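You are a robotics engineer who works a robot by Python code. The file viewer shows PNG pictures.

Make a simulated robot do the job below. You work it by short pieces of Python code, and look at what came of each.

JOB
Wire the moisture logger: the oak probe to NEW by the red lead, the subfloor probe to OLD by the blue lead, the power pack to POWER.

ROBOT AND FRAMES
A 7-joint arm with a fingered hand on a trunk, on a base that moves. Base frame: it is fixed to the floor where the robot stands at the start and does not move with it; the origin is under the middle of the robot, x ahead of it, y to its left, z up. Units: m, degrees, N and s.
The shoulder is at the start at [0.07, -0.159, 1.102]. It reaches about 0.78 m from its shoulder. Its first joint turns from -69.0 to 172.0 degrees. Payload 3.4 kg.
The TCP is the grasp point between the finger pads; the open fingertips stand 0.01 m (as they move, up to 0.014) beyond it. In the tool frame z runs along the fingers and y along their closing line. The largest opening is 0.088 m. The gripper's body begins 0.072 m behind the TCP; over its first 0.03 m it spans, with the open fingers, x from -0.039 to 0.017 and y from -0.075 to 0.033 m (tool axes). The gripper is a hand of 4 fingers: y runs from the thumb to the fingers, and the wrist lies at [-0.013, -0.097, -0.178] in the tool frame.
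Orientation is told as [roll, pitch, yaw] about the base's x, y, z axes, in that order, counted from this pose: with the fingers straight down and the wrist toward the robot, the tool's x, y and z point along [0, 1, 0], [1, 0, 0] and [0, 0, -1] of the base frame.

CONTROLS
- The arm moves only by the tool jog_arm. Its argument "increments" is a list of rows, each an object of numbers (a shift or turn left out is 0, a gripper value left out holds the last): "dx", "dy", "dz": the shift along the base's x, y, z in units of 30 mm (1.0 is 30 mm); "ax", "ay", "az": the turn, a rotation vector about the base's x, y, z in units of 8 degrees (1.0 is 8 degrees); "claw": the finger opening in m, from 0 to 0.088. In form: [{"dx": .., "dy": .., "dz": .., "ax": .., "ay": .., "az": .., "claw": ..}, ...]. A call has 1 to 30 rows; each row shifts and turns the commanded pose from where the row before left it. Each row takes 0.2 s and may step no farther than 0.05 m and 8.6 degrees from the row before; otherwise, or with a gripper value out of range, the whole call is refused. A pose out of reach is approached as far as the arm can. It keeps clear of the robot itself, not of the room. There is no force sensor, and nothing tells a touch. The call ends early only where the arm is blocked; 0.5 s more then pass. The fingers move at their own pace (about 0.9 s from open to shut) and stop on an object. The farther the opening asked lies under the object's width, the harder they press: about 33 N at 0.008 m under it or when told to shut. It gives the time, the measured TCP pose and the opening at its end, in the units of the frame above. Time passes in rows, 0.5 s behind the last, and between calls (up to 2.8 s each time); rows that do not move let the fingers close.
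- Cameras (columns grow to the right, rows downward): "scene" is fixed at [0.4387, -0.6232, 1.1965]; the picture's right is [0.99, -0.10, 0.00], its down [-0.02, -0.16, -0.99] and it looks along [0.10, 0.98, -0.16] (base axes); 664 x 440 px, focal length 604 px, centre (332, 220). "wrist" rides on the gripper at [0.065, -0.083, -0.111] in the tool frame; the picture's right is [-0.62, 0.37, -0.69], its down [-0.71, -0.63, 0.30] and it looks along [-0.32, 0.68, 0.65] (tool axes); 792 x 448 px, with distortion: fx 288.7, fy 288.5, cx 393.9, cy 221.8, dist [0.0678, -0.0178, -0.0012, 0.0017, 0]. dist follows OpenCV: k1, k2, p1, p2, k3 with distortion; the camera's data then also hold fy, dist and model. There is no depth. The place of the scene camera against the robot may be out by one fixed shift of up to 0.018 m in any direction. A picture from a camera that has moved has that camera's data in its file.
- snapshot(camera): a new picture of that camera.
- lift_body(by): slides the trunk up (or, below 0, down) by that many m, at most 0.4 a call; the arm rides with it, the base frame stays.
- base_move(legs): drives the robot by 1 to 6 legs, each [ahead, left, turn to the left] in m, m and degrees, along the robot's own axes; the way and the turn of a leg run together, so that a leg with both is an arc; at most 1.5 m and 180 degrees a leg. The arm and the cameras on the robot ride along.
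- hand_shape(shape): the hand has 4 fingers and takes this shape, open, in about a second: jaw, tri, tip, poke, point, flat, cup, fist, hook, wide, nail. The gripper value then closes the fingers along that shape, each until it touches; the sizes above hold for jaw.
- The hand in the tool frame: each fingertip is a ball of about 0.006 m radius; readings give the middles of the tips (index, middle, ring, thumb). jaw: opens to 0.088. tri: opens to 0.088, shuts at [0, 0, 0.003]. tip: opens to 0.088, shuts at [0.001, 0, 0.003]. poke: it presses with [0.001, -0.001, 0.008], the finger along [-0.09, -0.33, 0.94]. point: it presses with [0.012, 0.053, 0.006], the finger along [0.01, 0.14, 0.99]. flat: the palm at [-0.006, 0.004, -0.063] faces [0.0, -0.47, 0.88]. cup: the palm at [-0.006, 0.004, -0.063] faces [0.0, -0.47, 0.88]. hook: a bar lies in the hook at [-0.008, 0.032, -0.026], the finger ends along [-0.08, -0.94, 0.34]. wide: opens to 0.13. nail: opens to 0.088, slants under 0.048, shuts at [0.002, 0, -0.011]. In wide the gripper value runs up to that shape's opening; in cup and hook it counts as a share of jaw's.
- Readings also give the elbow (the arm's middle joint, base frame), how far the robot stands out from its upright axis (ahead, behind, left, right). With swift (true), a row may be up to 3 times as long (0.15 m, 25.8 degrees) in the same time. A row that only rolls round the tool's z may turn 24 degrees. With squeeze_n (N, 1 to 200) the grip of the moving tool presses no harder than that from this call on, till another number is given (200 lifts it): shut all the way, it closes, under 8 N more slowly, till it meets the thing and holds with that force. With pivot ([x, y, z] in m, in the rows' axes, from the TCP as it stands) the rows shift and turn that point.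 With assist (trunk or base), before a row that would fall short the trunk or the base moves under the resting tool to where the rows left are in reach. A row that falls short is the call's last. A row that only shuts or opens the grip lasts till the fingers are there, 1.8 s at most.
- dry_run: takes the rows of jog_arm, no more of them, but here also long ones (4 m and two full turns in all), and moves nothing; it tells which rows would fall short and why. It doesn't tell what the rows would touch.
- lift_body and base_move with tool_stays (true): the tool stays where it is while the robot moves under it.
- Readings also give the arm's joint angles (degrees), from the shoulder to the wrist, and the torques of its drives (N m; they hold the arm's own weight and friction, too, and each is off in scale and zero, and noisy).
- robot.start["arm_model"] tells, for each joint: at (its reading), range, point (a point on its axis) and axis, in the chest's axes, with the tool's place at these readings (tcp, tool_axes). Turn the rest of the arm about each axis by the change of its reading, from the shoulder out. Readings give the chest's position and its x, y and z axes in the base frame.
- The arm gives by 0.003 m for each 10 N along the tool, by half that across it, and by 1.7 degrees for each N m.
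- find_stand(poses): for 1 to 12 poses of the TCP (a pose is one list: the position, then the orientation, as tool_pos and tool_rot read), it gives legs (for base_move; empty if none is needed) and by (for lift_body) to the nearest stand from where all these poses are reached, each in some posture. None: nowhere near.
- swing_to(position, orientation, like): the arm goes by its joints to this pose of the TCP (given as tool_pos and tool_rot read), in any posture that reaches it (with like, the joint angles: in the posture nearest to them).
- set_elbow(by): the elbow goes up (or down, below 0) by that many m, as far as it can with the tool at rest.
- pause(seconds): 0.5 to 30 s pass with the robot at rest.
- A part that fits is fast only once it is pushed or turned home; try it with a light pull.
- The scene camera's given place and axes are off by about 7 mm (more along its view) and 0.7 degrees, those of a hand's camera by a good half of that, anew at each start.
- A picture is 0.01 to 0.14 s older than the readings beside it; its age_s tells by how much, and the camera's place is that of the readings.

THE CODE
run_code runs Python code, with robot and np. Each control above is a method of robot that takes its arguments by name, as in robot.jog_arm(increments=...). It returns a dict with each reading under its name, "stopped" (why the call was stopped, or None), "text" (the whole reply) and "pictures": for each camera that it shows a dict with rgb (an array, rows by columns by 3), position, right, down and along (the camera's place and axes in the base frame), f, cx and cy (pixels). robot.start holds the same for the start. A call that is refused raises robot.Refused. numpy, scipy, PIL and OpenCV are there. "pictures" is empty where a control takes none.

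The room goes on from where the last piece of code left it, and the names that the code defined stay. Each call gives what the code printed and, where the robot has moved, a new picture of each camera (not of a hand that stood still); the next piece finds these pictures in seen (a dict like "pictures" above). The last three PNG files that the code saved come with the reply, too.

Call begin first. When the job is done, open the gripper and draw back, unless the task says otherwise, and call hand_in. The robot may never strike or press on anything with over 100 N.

Request:
begin()

```text
The code runs in /workdir/runs/start0.
time: 0.0
tool_pos: [0.4339, -0.1156, 1.1335]
tool_rot: [0.1, 0.0, -0.1]
grip_width: 0.0875
shape: jaw
fingertips: [[0.0046, 0.0492, 0.0021], [-0.009, 0.0499, 0.0028], [-0.0232, 0.05, -0.0002], [0.0, -0.0503, 0.0011]]
joint angles: [159.4, 49.5, 54.1, 118.9, 103.7, 71.7, -119.2]
joint torques: [7.04, -3.87, 4.1, -3.57, -0.35, -0.22, 0.02]
elbow: [0.1538, -0.3557, 1.2835]
trunk travel left (down, up): [-0.725, 0.115]
robot x, y, heading: [0.0006, -0.0011, 0.1]
stands out: [0.497, 0.225, 0.222, 0.431]
chest position: [0.0005, -0.0014, 1.1011]
chest axes: [[1.0, 0.0, -0.0002], [0.0, 1.0, 0.0012], [0.0002, -0.0012, 1.0]]
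at 0 s; pictures: scene, wrist
```

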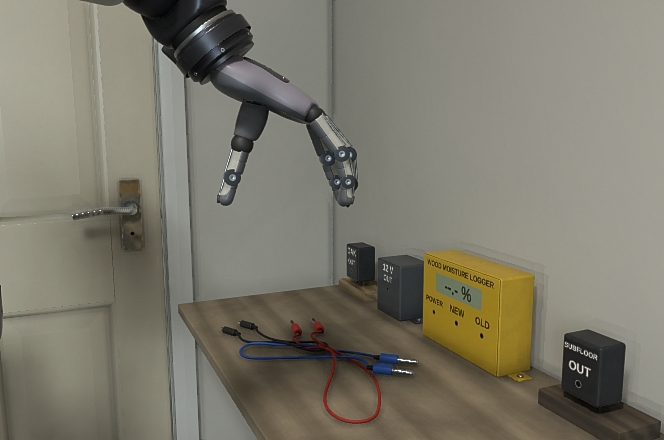

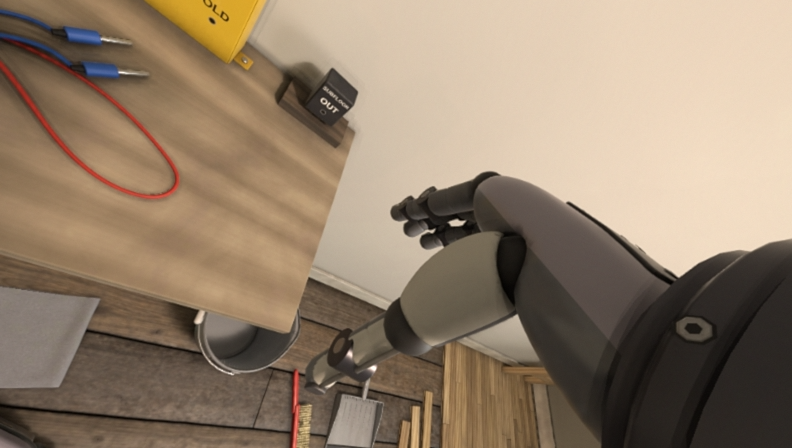

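```python
import cv2, json
from PIL import Image
print(robot.start.keys())
for k,v in robot.start.items():
    if k not in('pictures','text'): print(k, v)
for c,p in robot.start['pictures'].items():
    print(c,{k:v for k,v in p.items() if k!='rgb'})
im=robot.start['pictures']['scene']['rgb']
Image.fromarray(im[220:440,170:664]).resize((494*3,220*3),Image.LANCZOS).save('a.png')
print([m for m in dir(robot) if not m.startswith('_')])
```

```text
dict_keys(['stopped', 'text', 'time', 'tool_pos', 'tool_rot', 'grip_width', 'shape', 'fingertips', 'joint angles', 'joint torques', 'elbow', 'trunk travel left (down, up)', 'robot x, y, heading', 'stands out', 'chest position', 'chest axes', 'pictures', 'arm_model'])
stopped None
time 0.0
tool_pos [0.4339, -0.1156, 1.1335]
tool_rot [0.1, 0.0, -0.1]
grip_width 0.0875
shape jaw
fingertips [[0.0046, 0.0492, 0.0021], [-0.009, 0.0499, 0.0028], [-0.0232, 0.05, -0.0002], [0.0, -0.0503, 0.0011]]
joint angles [159.4, 49.5, 54.1, 118.9, 103.7, 71.7, -119.2]
joint torques [7.04, -3.87, 4.1, -3.57, -0.35, -0.22, 0.02]
elbow [0.1538, -0.3557, 1.2835]
trunk travel left (down, up) [-0.725, 0.115]
robot x, y, heading [0.0006, -0.0011, 0.1]
stands out [0.497, 0.225, 0.222, 0.431]
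chest position [0.0005, -0.0014, 1.1011]
chest axes [[1.0, 0.0, -0.0002], [0.0, 1.0, 0.0012], [0.0002, -0.0012, 1.0]]
arm_model {'at': [159.39, 49.45, 54.06, 118.95, 103.66, 71.71, -119.24], 'range': [[-66.0, 170.0], [-23.0, 147.0], [-147.0, 147.0], [2.0, 144.0], [-164.0, 164.0], [-115.0, 115.0], [-172.0, 172.0]], 'point': [[0.0697, -0.0908, 0.0004], [0.0697, -0.1574, 0.0005], [0.0889, -0.2211, 0.0516], [0.1556, -0.3547, 0.1815], [0.2242, -0.2889, 0.2044], [0.3354, -0.1243, 0.2099], [0.3685, -0.1244, 0.166]], 'axis': [[0.0, -1.0, 0.0012], [0.9361, -0.0004, -0.3518], [0.2287, -0.7591, 0.6095], [-0.601, 0.3824, 0.7018], [0.5595, 0.8284, 0.0277], [-0.6966, 0.488, -0.526], [0.6021, -0.0012, -0.7985]], 'slides': [False, False, False, False, False, False, False], 'tcp': [0.4324, -0.1119, 0.0321], 'tool_axes': [[0.0003, 1.0, -0.0012], [1.0, -0.0003, 0.0003], [0.0003, -0.0012, -1.0]]}
scene {'position': array([ 0.4387, -0.6232,  1.1965]), 'right': array([ 0.9949, -0.1011,  0.    ]), 'down': array([-0.0163, -0.1605, -0.9869]), 'along': array([ 0.0998,  0.9818, -0.1614]), 'f': 604.4, 'cx': 332.0, 'cy': 220.0, 'age_s': 0.097}
wrist {'position': array([ 0.3483, -0.0501,  1.2448]), 'right': array([ 0.3686, -0.6201,  0.6925]), 'down': array([-0.6309, -0.714 , -0.3036]), 'along': array([ 0.6827, -0.325 , -0.6544]), 'f': 288.7, 'cx': 393.9, 'cy': 221.8, 'fy': 288.5, 'dist': array([ 0.0678, -0.0178, -0.0012,  0.0017,  0.    ]), 'model': 'radial', 'age_s': 0.05}
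['Refused', 'start']
at 0 s; pictures: a.png
```

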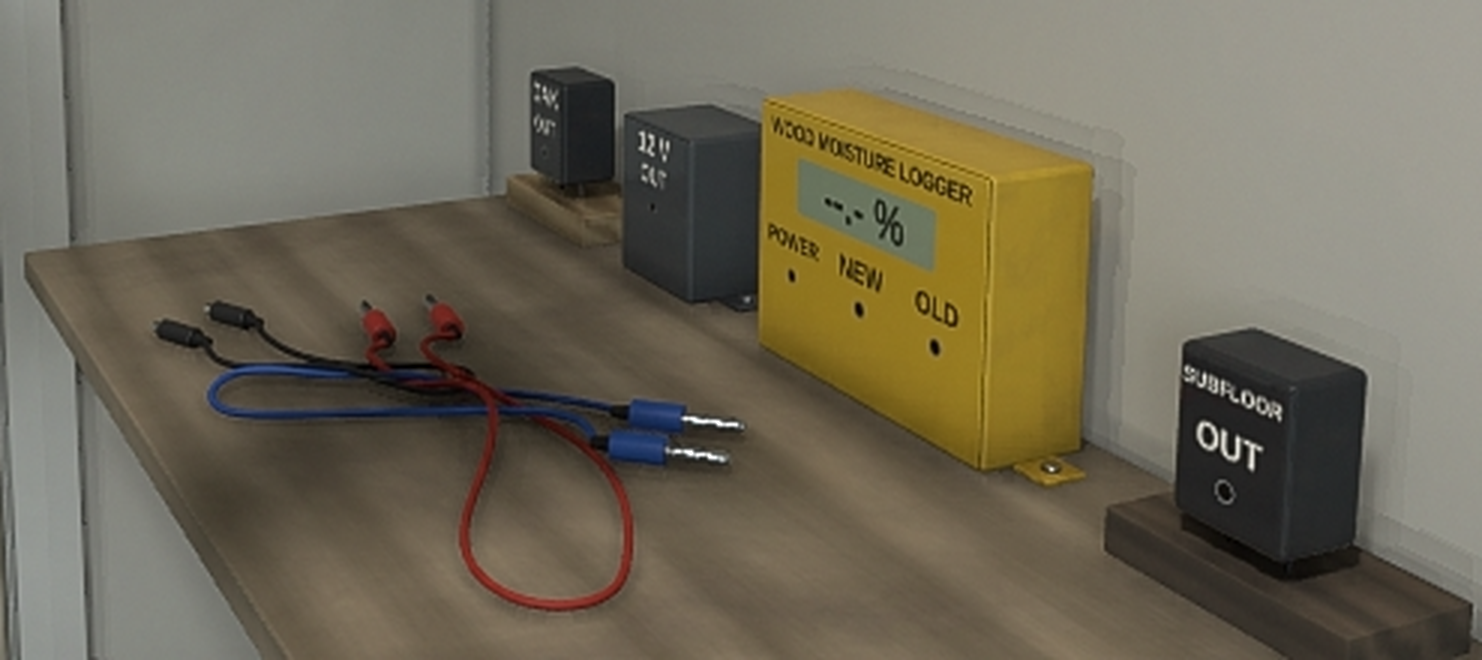

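```python
from scipy.spatial.transform import Rotation as Rot
np.set_printoptions(precision=4,suppress=True,linewidth=150)
R0=np.array([[0,1,0],[1,0,0],[0,0,-1.]]).T
def Rof(rpy): return Rot.from_euler('xyz',rpy,degrees=True).as_matrix()@R0
def rpyof(R): return Rot.from_matrix(R@R0.T).as_euler('xyz',degrees=True)
def camR(p): return np.array([p['right'],p['down'],p['along']]).T
def Kof(p): return np.array([[p['f'],0,p['cx']],[0,p.get('fy',p['f']),p['cy']],[0,0,1.]])
def distof(p): return np.array(p.get('dist',np.zeros(5)),float)
def ray(p,uv):
    n=cv2.undistortPointsIter(np.array([[uv]],float),Kof(p),distof(p),None,None,(3,100,1e-9))[0,0]
    d=camR(p)@np.array([n[0],n[1],1]); return np.array(p['position']),d/np.linalg.norm(d)
def proj(p,X):
    X=np.atleast_2d(np.array(X,float)); c=(X-p['position'])@camR(p)
    return cv2.projectPoints(c,np.zeros(3),np.zeros(3),Kof(p),distof(p))[0][:,0]
def tri(obs):
    A=np.zeros((3,3));b=np.zeros(3)
    for p,uv in obs:
        o,d=ray(p,uv);M=np.eye(3)-np.outer(d,d);A+=M;b+=M@o
    X=np.linalg.solve(A,b)
    return X,[np.round(proj(p,X)[0]-uv,1) for p,uv in obs]
def onz(p,uv,z):
    o,d=ray(p,uv);return o+d*(z-o[2])/d[2]
def onx(p,uv,x):
    o,d=ray(p,uv);return o+d*(x-o[0])/d[0]
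S0=robot.start['pictures']['scene'];W0=robot.start['pictures']['wrist']
for n,a,b in [('OLD',(482,335.5),(212,20)),('SUB',(578.5,384),(323,112)),('b1',(418,362),(132,42)),('b2',(413,373),(148,73)),('screw',(520.5,376),(245,61))]:
    print(n,tri([(S0,a),(W0,b)]))
```

```text
OLD (array([0.7258, 0.1716, 0.8881]), [array([-5.5,  5.7]), array([ 6. , -5.4])])
SUB (array([ 0.7787, -0.0023,  0.8914]), [array([-6.1,  7. ]), array([ 4.6, -4.1])])
b1 (array([0.637 , 0.1901, 0.8454]), [array([-6.5,  5. ]), array([ 7.9, -5.8])])
b2 (array([0.6205, 0.1522, 0.8459]), [array([-6.9,  5. ]), array([ 7.8, -5.8])])
screw (array([0.7678, 0.1321, 0.8423]), [array([-6.,  6.]), array([ 5.3, -4.7])])
at 0 s; pictures: none, as the robot has not moved
```

```python
for z in (0.83,0.85):
    print(z)
    for uv in [(178.5,305),(262,440),(340,286),(422,336),(497,376),(530,369),(230,331),(247,325),(296,329),(318,327),(390,358),(383,369)]: print(' S',uv,onz(S0,uv,z))
    for uv in [(290,332),(355,132),(0,252),(228,63),(83,36),(101,70)]: print(' W',uv,onz(W0,uv,z))
print(robot.start['text'])
```

```text
0.83
 S (178.5, 305) [0.2493 0.5793 0.83  ]
 S (262, 440) [0.4237 0.0351 0.83  ]
 S (340, 286) [0.5901 0.6879 0.83  ]
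 S (422, 336) [0.6945 0.3546 0.83  ]
 S (497, 376) [0.7621 0.1807 0.83  ]
 S (530, 369) [0.8206 0.2001 0.83  ]
 S (230, 331) [0.3627 0.4137 0.83  ]
 S (247, 325) [0.3914 0.4428 0.83  ]
 S (296, 329) [0.4793 0.4123 0.83  ]
 S (318, 327) [0.5192 0.4189 0.83  ]
 S (390, 358) [0.6202 0.2633 0.83  ]
 S (383, 369) [0.6015 0.2224 0.83  ]
 W (290, 332) [ 0.4767 -0.2029  0.83  ]
 W (355, 132) [ 0.874  -0.0638  0.83  ]
 W (0, 252) [0.3859 0.0559 0.83  ]
 W (228, 63) [0.7321 0.1389 0.83  ]
 W (83, 36) [0.5915 0.2111 0.83  ]
 W (101, 70) [0.5753 0.1727 0.83  ]
0.85
 S (178.5, 305) [0.2596 0.5136 0.85  ]
 S (262, 440) [ 0.4245 -0.0009  0.85  ]
 S (340, 286) [0.5818 0.6164 0.85  ]
 S (422, 336) [0.6805 0.3012 0.85  ]
 S (497, 376) [0.7445 0.1368 0.85  ]
 S (530, 369) [0.7998 0.1552 0.85  ]
 S (230, 331) [0.3668 0.3571 0.85  ]
 S (247, 325) [0.394  0.3846 0.85  ]
 S (296, 329) [0.4771 0.3558 0.85  ]
 S (318, 327) [0.5149 0.3621 0.85  ]
 S (390, 358) [0.6103 0.2149 0.85  ]
 S (383, 369) [0.5926 0.1762 0.85  ]
 W (290, 332) [ 0.4705 -0.1955  0.85  ]
 W (355, 132) [ 0.8487 -0.0631  0.85  ]
 W (0, 252) [0.3841 0.0508 0.85  ]
 W (228, 63) [0.7136 0.1298 0.85  ]
 W (83, 36) [0.5798 0.1985 0.85  ]
 W (101, 70) [0.5644 0.162  0.85  ]
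time: 0.0
tool_pos: [0.4339, -0.1156, 1.1335]
tool_rot: [0.1, 0.0, -0.1]
grip_width: 0.0875
shape: jaw
fingertips: [[0.0046, 0.0492, 0.0021], [-0.009, 0.0499, 0.0028], [-0.0232, 0.05, -0.0002], [0.0, -0.0503, 0.0011]]
joint angles: [159.4, 49.5, 54.1, 118.9, 103.7, 71.7, -119.2]
joint torques: [7.04, -3.87, 4.1, -3.57, -0.35, -0.22, 0.02]
elbow: [0.1538, -0.3557, 1.2835]
trunk travel left (down, up): [-0.725, 0.115]
robot x, y, heading: [0.0006, -0.0011, 0.1]
stands out: [0.497, 0.225, 0.222, 0.431]
chest position: [0.0005, -0.0014, 1.1011]
chest axes: [[1.0, 0.0, -0.0002], [0.0, 1.0, 0.0012], [0.0002, -0.0012, 1.0]]
at 0 s; pictures: none, as the robot has not moved
```

```python
import time, pickle
for uv in [(100,297),(60,387),(0,287),(0,388),(30,430),(245,340),(295,400)]: print(uv,onz(W0,uv,0.0))
state=dict(robot.start)
def upd(r):
    global state
    state={**state,**{k:v for k,v in r.items() if k not in('pictures',)}}
    if r.get('stopped'): print('STOPPED:',r['stopped'])
    return r
def P(): return np.array(state['tool_pos'],float)
def RR(): return Rof(state['tool_rot'])
def show(): print('t',state['time'],'pos',state['tool_pos'],'rot',state['tool_rot'],'grip',state['grip_width'],'q',state['joint angles'],'base',state['robot x, y, heading'],'chest',state['chest position'],'elbow',state['elbow'])
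def rows_between(p0,Ra,p1,Rb,step=0.03,astep=6,claw=None):
    d=np.array(p1)-p0; rv=Rot.from_matrix(Rb@Ra.T).as_rotvec(degrees=True)
    n=int(max(1,np.ceil(np.linalg.norm(d)/step),np.ceil(np.linalg.norm(rv)/astep)))
    row=dict(dx=d[0]/n/.03,dy=d[1]/n/.03,dz=d[2]/n/.03,ax=rv[0]/n/8,ay=rv[1]/n/8,az=rv[2]/n/8)
    row={k:float(v) for k,v in row.items()}
    if claw is not None: row['claw']=float(claw)
    return [dict(row) for _ in range(n)]
def jog(rows,**kw):
    r=None
    for i in range(0,len(rows),30):
        r=upd(robot.jog_arm(increments=rows[i:i+30],**kw))
        if r.get('stopped'): break
    return r
def goto(p,R=None,step=0.03,astep=6,claw=None,**kw):
    if R is None: R=RR()
    return jog(rows_between(P(),RR(),p,R,step,astep,claw),**kw)
def dry(p,R):
    r=robot.dry_run(increments=rows_between(P(),RR(),p,R,0.1,15));print(r['text']);return r
views={}
def snap(name=None,cam='wrist'):
    r=robot.snapshot(camera=cam);p=r['pictures'][cam]
    p['tool_pos']=P();p['tool_R']=RR();p['cam']=cam;p['state']=dict(state)
    if name: views[name]=p
    return p
def save(p,fn,box=None,s=1):
    im=p['rgb'] if isinstance(p,dict) else p
    if box: im=im[box[1]:box[3],box[0]:box[2]]
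    Image.fromarray(im).resize((int(im.shape[1]*s),int(im.shape[0]*s)),Image.BICUBIC).save(fn)
W0['tool_pos']=P();W0['tool_R']=RR();W0['cam']='wrist';views['w0']=W0
dry([0.40,0.15,1.13],Rof([0,0,45]))
```

```text
(100, 297) [0.495 0.039 0.   ]
(60, 387) [ 0.2973 -0.076   0.    ]
(0, 287) [0.403  0.1982 0.    ]
(0, 388) [0.248  0.0123 0.    ]
(30, 430) [ 0.2093 -0.104   0.    ]
(245, 340) [ 0.6174 -0.3798  0.    ]
(295, 400) [ 0.5567 -0.6878  0.    ]
every row is in reach
fingertips at the last pose, as now bent (base frame): [[0.43, 0.19, 1.128], [0.44, 0.181, 1.127], [0.45, 0.171, 1.131], [0.363, 0.117, 1.129]]
at 0 s; pictures: scene, wrist
```

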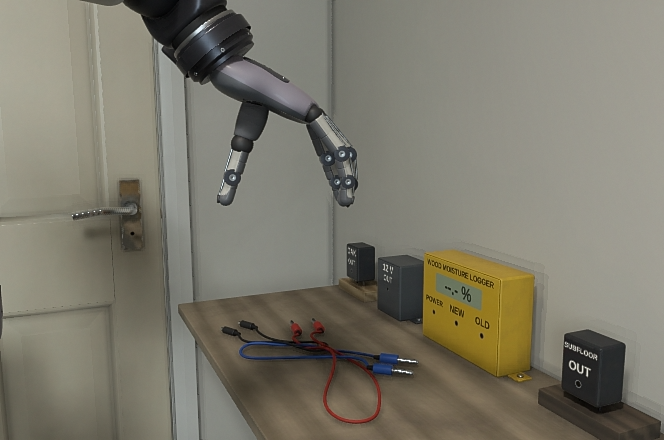

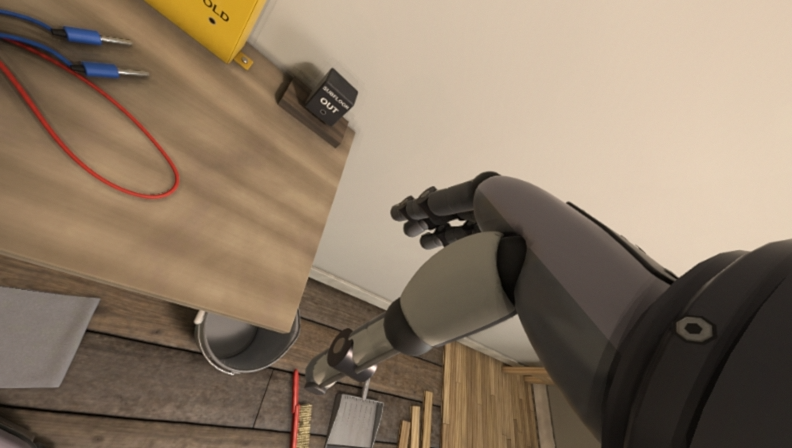

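```python
goto([0.40,0.0,1.13],Rof([0,0,35]));show();snap('w1')
goto([0.40,0.15,1.13],Rof([0,0,60]));show();snap('w2')
save(views['w1'],'a.png',s=1.5);save(views['w2'],'b.png',s=2)
```

```text
t 2.5 pos [0.398, 0.0023, 1.1306] rot [-0.3, 0.0, 34.8] grip 0.0875 q [147.6, 42.1, 69.5, 118.2, 113.0, 60.3, -140.6] base [0.0006, -0.0011, 0.1] chest [0.0006, -0.0012, 1.101] elbow [0.1987, -0.3242, 1.2875]
t 4.1 pos [0.403, 0.1519, 1.1298] rot [0.1, 0.0, 60.2] grip 0.0875 q [132.8, 17.8, 81.1, 97.2, 119.2, 55.2, -160.3] base [0.0006, -0.0011, 0.1] chest [0.0007, -0.001, 1.101] elbow [0.2727, -0.2151, 1.2869]
at 4 s; pictures: scene, wrist, a.png, b.png
```

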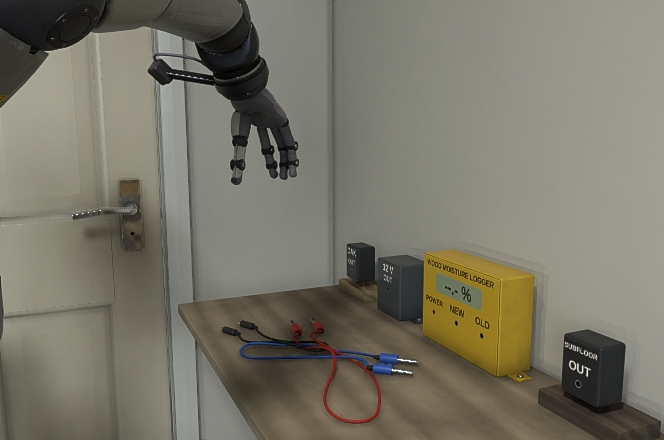

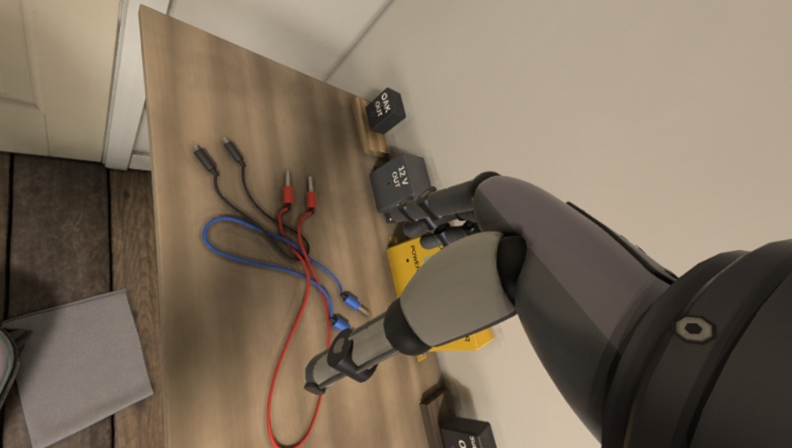

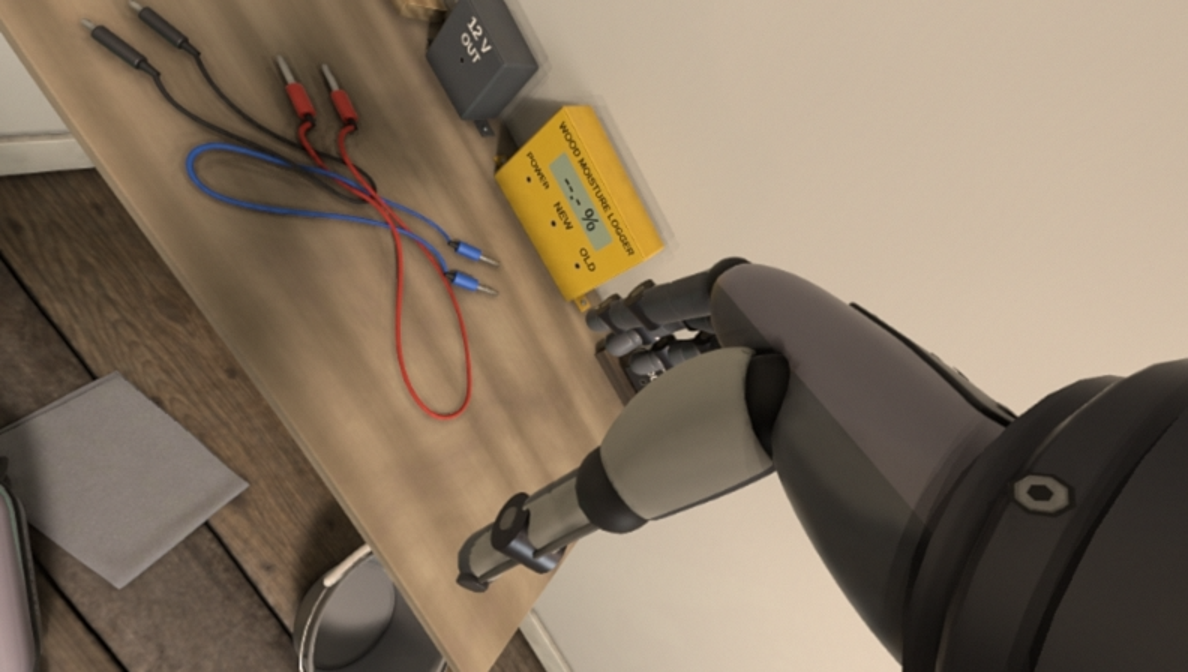

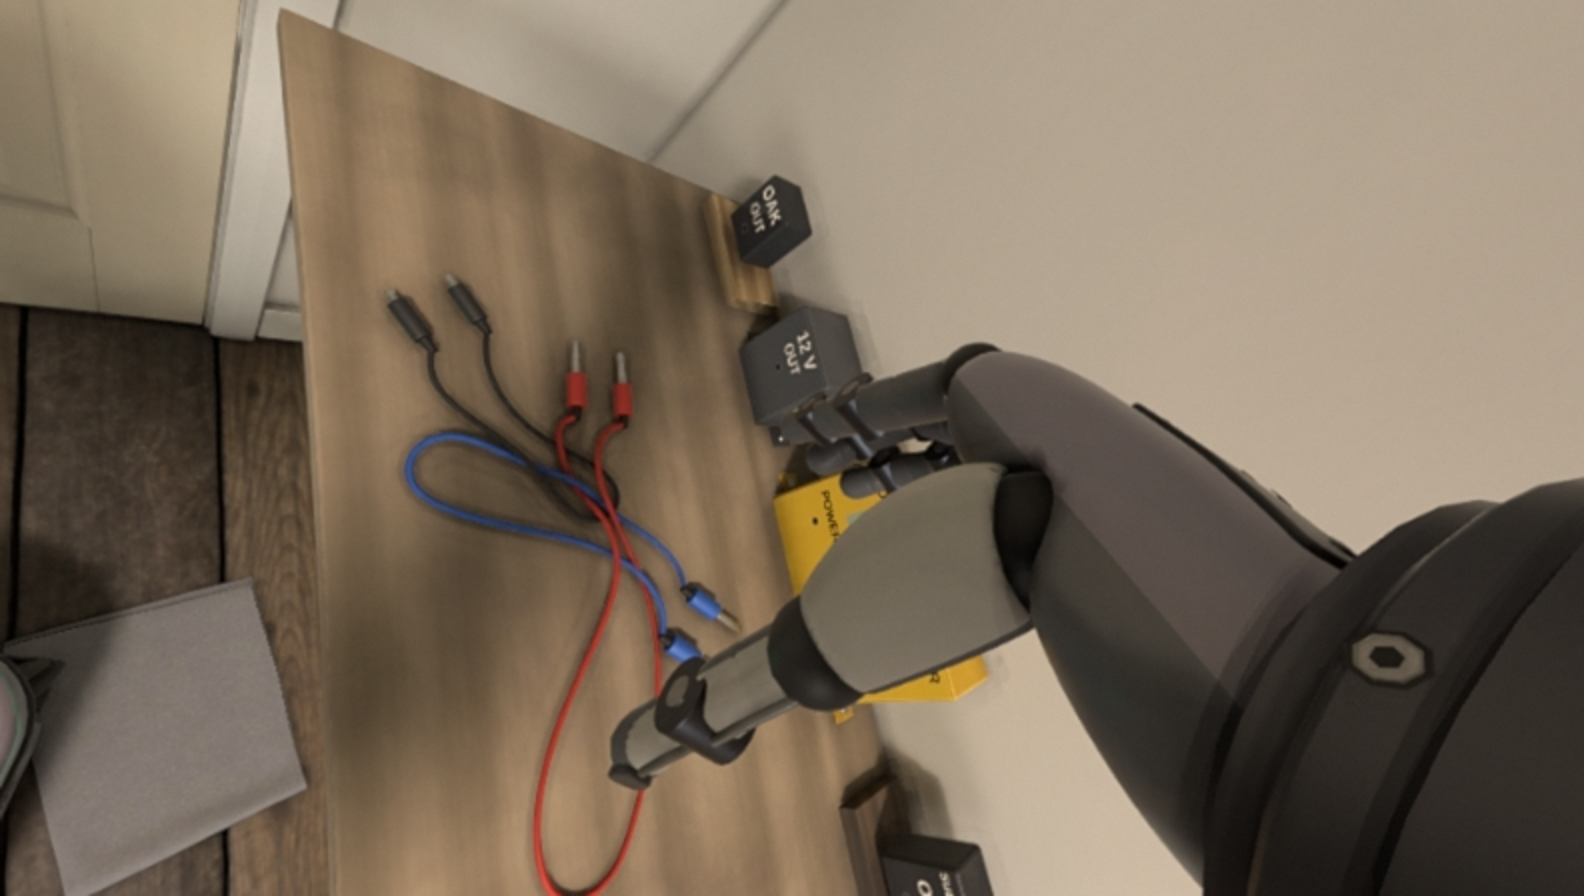

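```python
AM=robot.start['arm_model']
AP=np.array(AM['point']);AA=np.array(AM['axis']);AA/=np.linalg.norm(AA,axis=1)[:,None];Q0=np.array(AM['at']);QR=np.array(AM['range'])
T0=np.array(AM['tcp']);TR0=np.array(AM['tool_axes']).T
def fk(q,full=False):
    R=np.eye(3);t=np.zeros(3);pts=[];ax=[]
    for i in range(7):
        pts.append(R@AP[i]+t);ax.append(R@AA[i])
        Ri=Rot.from_rotvec(AA[i]*np.radians(q[i]-Q0[i])).as_matrix()
        t=t+R@(AP[i]-Ri@AP[i]);R=R@Ri
    if full: return R@T0+t,R@TR0,np.array(pts),np.array(ax)
    return R@T0+t,R@TR0
W0['state']=dict(robot.start)
for n,v in views.items():
    s=v['state'];C=np.array(s['chest axes']).T
    p,R=fk(s['joint angles']);p=C@p+s['chest position'];R=C@R
    print(n,'tool',v['tool_pos'],'fk',p,rpyof(R))
    print('  cam in tool(read)',v['tool_R'].T@(v['position']-v['tool_pos']),' in fk',R.T@(v['position']-p))
    print((v['tool_R'].T@camR(v)).T.ravel());print((R.T@camR(v)).T.ravel())
r=robot.snapshot(camera='wrist');print(r['text']);print(r.keys())
for uv in [(125,290),(153,394),(33,447),(3,322)]: 
    X=onz(views['w2'],uv,0.0);a=np.radians(19);print(X,X[0]*np.cos(a)+X[1]*np.sin(a),-X[0]*np.sin(a)+X[1]*np.cos(a))
for uv in [(0,151),(103,163),(128,170),(150,171)]: 
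    X=onz(views['w2'],uv,0.0);a=np.radians(19);print(X,X[0]*np.cos(a)+X[1]*np.sin(a),-X[0]*np.sin(a)+X[1]*np.cos(a))
```

```text
w0 tool [ 0.4339 -0.1156  1.1335] fk [ 0.433  -0.1133  1.1335] [ 0.1395 -0.0368 -0.0711]
  cam in tool(read) [ 0.0655 -0.0857 -0.1112]  in fk [ 0.0634 -0.0847 -0.1112]
[-0.6182  0.3697 -0.6936 -0.7156 -0.6297  0.3024 -0.3249  0.6833  0.6538]
[-0.618   0.3698 -0.6938 -0.7155 -0.6302  0.3015 -0.3257  0.6827  0.654 ]
w1 tool [0.398  0.0023 1.1306] fk [0.3985 0.0031 1.1304] [-0.1694  0.0699 34.8646]
  cam in tool(read) [ 0.0651 -0.0848 -0.1111]  in fk [ 0.0651 -0.0857 -0.1111]
[-0.6209  0.3697 -0.6912 -0.714  -0.6306  0.3042 -0.3233  0.6824  0.6555]
[-0.6198  0.3682 -0.693  -0.714  -0.631   0.3034 -0.3255  0.6828  0.6539]
w2 tool [0.403  0.1519 1.1298] fk [0.4021 0.1522 1.1284] [ 0.1171  0.0392 60.2438]
  cam in tool(read) [ 0.0656 -0.0856 -0.1093]  in fk [ 0.0648 -0.0854 -0.1106]
[-0.6217  0.3685 -0.6912 -0.7136 -0.6302  0.3059 -0.3229  0.6834  0.6547]
[-0.6218  0.3676 -0.6916 -0.7133 -0.6306  0.3061 -0.3236  0.6836  0.6542]
taken
dict_keys(['stopped', 'text', 'taken', 'pictures'])
[0.3407 0.3116 0.    ] 0.42362807661231194 0.18369438405888783
[0.496  0.0286 0.    ] 0.47826889679676604 -0.13439728037151008
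[ 0.295  -0.0689  0.    ] 0.25646120348472257 -0.1611856331896926
[0.1468 0.2027 0.    ] 0.2048425912010868 0.143869144138673
[-0.0196  0.6368  0.    ] 0.18879053601234205 0.6084536484443185
[0.1676 0.6973 0.    ] 0.3854759053114306 0.6047963134275586
[0.2272 0.7007 0.    ] 0.4429135042257456 0.5885778279992154
[0.2785 0.7231 0.    ] 0.4987087885201457 0.593069254412823
at 4 s; pictures: none, as the robot has not moved
```

```python
def claw(w,n=1,**kw): return upd(robot.jog_arm(increments=[{'claw':float(w)}]*n,**kw))
ims=[];ims2=[]
for sh in ('tip','tri','nail'):
    upd(robot.hand_shape(shape=sh));print(sh,state['grip_width'],state['fingertips'])
    for w in (0.03,0.013):
        claw(w);print('  ',w,state['grip_width'],state['fingertips'],state['tool_pos'])
    ims.append(snap()['rgb'][100:400,250:650]);ims2.append(snap(cam='scene')['rgb'][50:200,180:330])
save(np.hstack(ims),'a.png',s=1.4);save(np.hstack(ims2),'b.png',s=3.5)
```

```text
tip 0.0879 [[0.001, 0.049, 0.0025], [-0.007, -0.0036, -0.0383], [-0.021, -0.0059, -0.0413], [0.0, -0.0503, 0.0011]]
   0.03 0.0303 [[0.0008, 0.021, 0.0031], [-0.0073, -0.003, -0.0393], [-0.022, -0.0062, -0.0462], [-0.0004, -0.0209, 0.0019]] [0.4031, 0.152, 1.1297]
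   0.013 0.0131 [[0.0014, 0.0123, 0.0028], [-0.0073, -0.003, -0.0393], [-0.022, -0.0062, -0.0462], [-0.0008, -0.011, 0.0023]] [0.4031, 0.152, 1.1297]
tri 0.0786 [[0.006, 0.049, 0.0023], [-0.0084, 0.0458, 0.004], [-0.022, -0.0062, -0.0462], [-0.0008, -0.0492, 0.0016]]
   0.03 0.0278 [[0.0069, 0.0208, 0.0047], [-0.0075, 0.0214, 0.0037], [-0.0218, -0.006, -0.047], [-0.0005, -0.0216, 0.0022]] [0.4031, 0.152, 1.1297]
   0.013 0.0117 [[0.0065, 0.0106, 0.003], [-0.0073, 0.0102, 0.0034], [-0.0218, -0.006, -0.047], [0.001, -0.0084, 0.002]] [0.4031, 0.152, 1.1297]
nail 0.0762 [[0.0008, 0.0489, 0.002], [-0.0072, -0.0037, -0.0365], [-0.0218, -0.006, -0.047], [0.0006, -0.049, 0.0013]]
   0.03 0.0303 [[0.0012, 0.0206, -0.0108], [-0.006, -0.0037, -0.0394], [-0.0213, -0.0052, -0.046], [0.0013, -0.0214, -0.012]] [0.4031, 0.152, 1.1297]
   0.013 0.0107 [[0.0028, 0.0088, -0.0118], [-0.0072, -0.0025, -0.0404], [-0.02, -0.0063, -0.0483], [0.0018, -0.0111, -0.0125]] [0.4031, 0.152, 1.1297]
at 16 s; pictures: scene, wrist, a.png, b.png
```

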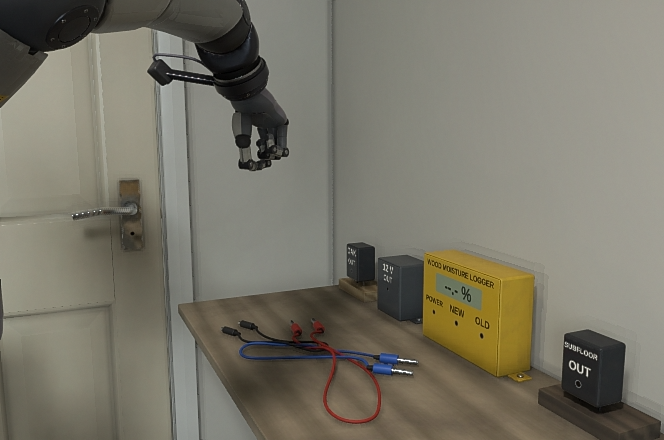

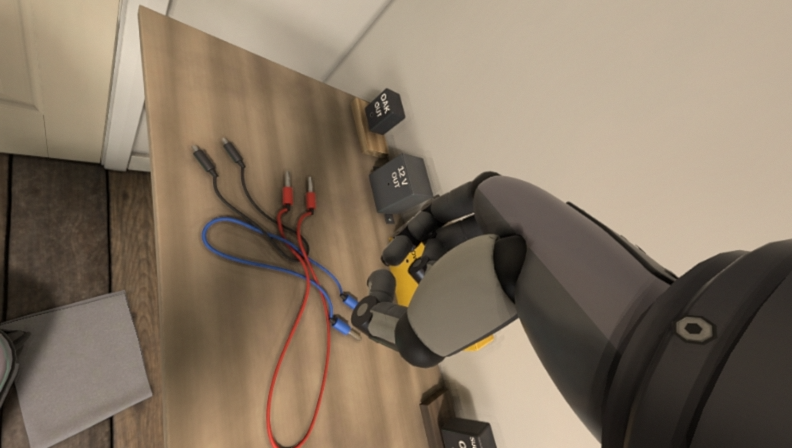

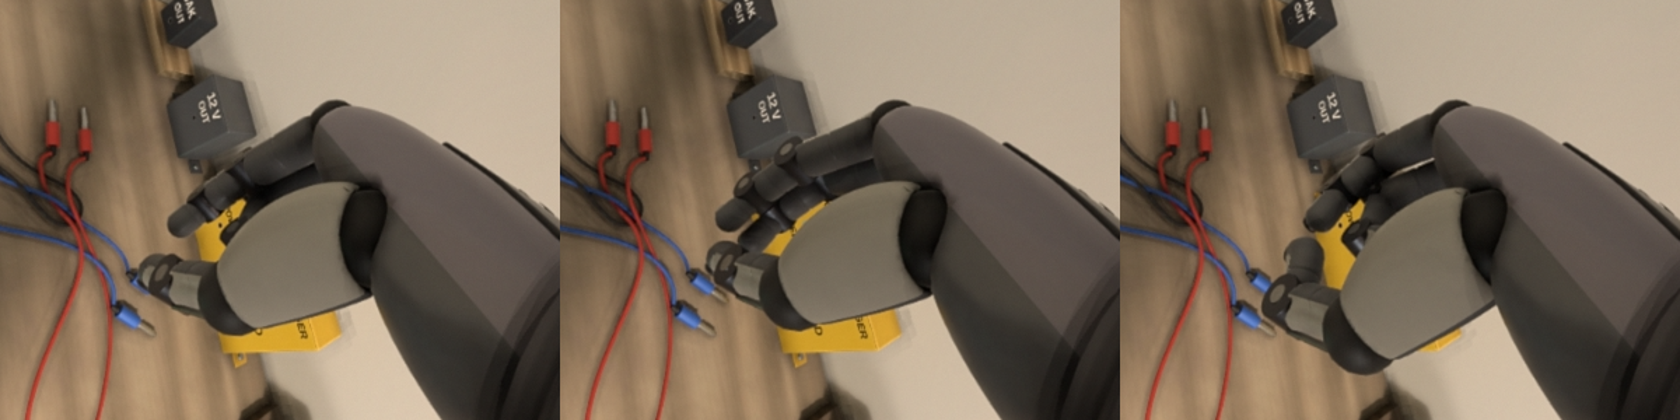

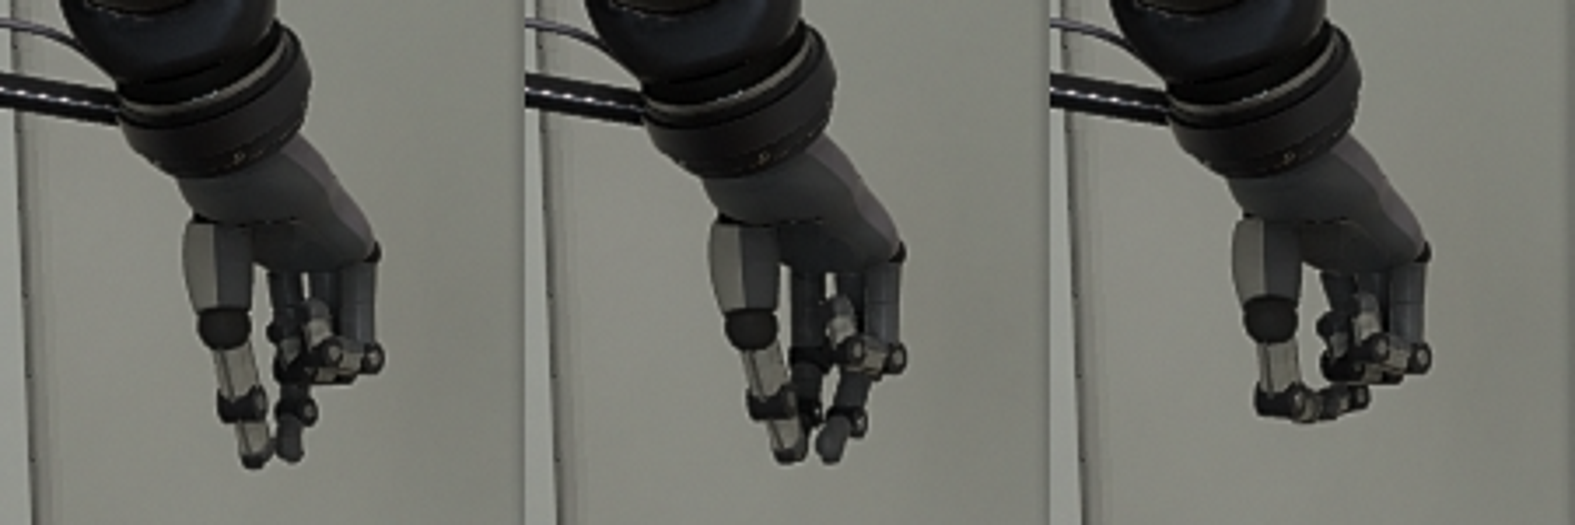

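```python
upd(robot.hand_shape(shape='tri'));claw(0.03)
for p,r in [([0.43,0.22,1.0],[0,0,50]),([0.55,0.12,1.0],[0,0,25]),([0.58,0.0,1.0],[0,0,10])]:
    dry(p,Rof(r))
print(robot.find_stand(poses=[[0.43,0.22,1.0,0,0,50]])['text'])
```

```text
every row is in reach
fingertips at the last pose, as now bent (base frame): [[0.435, 0.239, 0.997], [0.447, 0.229, 0.996], [0.44, 0.2, 1.047], [0.414, 0.202, 0.997]]
every row is in reach
fingertips at the last pose, as now bent (base frame): [[0.564, 0.134, 0.997], [0.57, 0.12, 0.996], [0.552, 0.096, 1.047], [0.529, 0.109, 0.997]]
every row is in reach
fingertips at the last pose, as now bent (base frame): [[0.597, 0.009, 0.997], [0.6, -0.005, 0.996], [0.576, -0.024, 1.047], [0.557, -0.006, 0.997]]
legs: []
by: 0.0
at 19 s; pictures: scene, wrist
```

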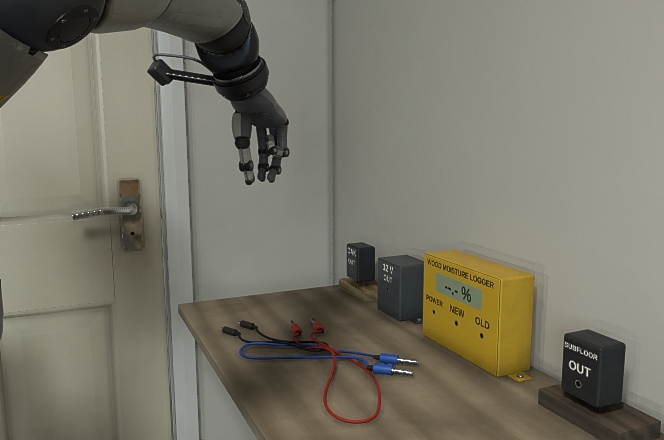

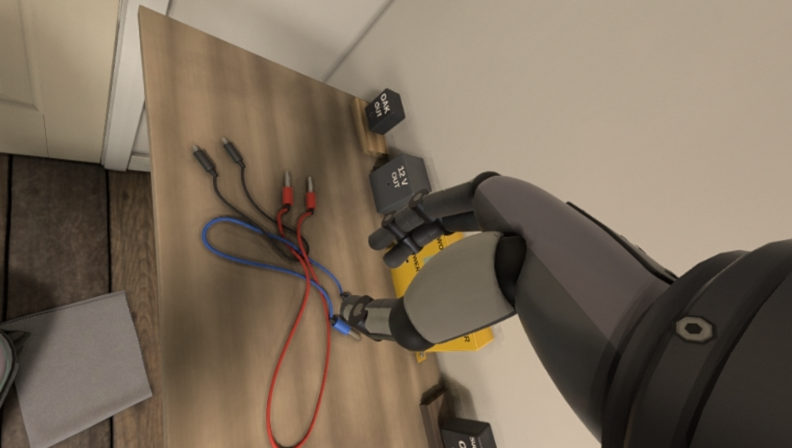

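```python
def fkw(s=None):
    s=s or state;C=np.array(s['chest axes']).T
    p,R=fk(s['joint angles']);return C@p+s['chest position'],C@R
CMD={'p':P(),'R':RR()}
def resync(): CMD['p']=P();CMD['R']=RR()
def err():
    pf,Rf=fkw()
    print('  read-cmd mm',np.round((P()-CMD['p'])*1e3,1),'deg',np.round(Rot.from_matrix(RR()@CMD['R'].T).as_rotvec(degrees=True),1),'| fk-cmd',np.round((pf-CMD['p'])*1e3,1),np.round(Rot.from_matrix(Rf@CMD['R'].T).as_rotvec(degrees=True),1),'grip',state['grip_width'])
def go(p,R=None,step=0.03,astep=6,claw=None,quiet=False,**kw):
    if R is None: R=CMD['R']
    r=jog(rows_between(CMD['p'],CMD['R'],p,R,step,astep,claw),**kw)
    CMD['p']=np.array(p,float);CMD['R']=R
    if not quiet: err()
    if r.get('stopped'):
        print(r['text']);resync();raise RuntimeError('stopped')
    return r
def dry(p,R):
    r=robot.dry_run(increments=rows_between(CMD['p'],CMD['R'],p,R,0.1,15));print(r['text'].split('fingertips')[0]);return r
def snap(name=None,cam='wrist'):
    r=robot.snapshot(camera=cam);p=r['pictures'][cam]
    p['tool_pos']=P();p['tool_R']=RR();p['cam']=cam;p['state']=dict(state);p['cmd_p']=CMD['p'].copy();p['cmd_R']=CMD['R'].copy()
    if name: views[name]=p
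    return p
def snap2(name):
    w=snap(name);s=snap('S'+name,'scene');return w,s
go([0.43,0.22,0.97],Rof([0,0,50]));snap2('w3')
go([0.55,0.12,0.97],Rof([0,0,25]));snap2('w4')
go([0.60,0.0,0.97],Rof([0,0,20]));snap2('w5')
save(views['w3'],'a.png',s=2);save(views['w4'],'b.png',s=2);save(views['w5'],'c.png',s=2)
```

```text
read-cmd mm [-2.3  0.8 -0.7] deg [-0.1  0.2 -0.2] | fk-cmd [-3.4  1.4  0.7] [-0.2  0.2 -0.1] grip 0.0287
  read-cmd mm [-1.2 -2.2 -1.5] deg [0.  0.1 0.3] | fk-cmd [-0.9  0.6  0.1] [-0.   0.1  0.4] grip 0.0287
  read-cmd mm [-3.3 -0.9  4.6] deg [-0.1  0.4  0.2] | fk-cmd [-3.8  0.8  3.7] [-0.2  0.2  0.4] grip 0.0287
at 25 s; pictures: scene, wrist, a.png, b.png, c.png
```

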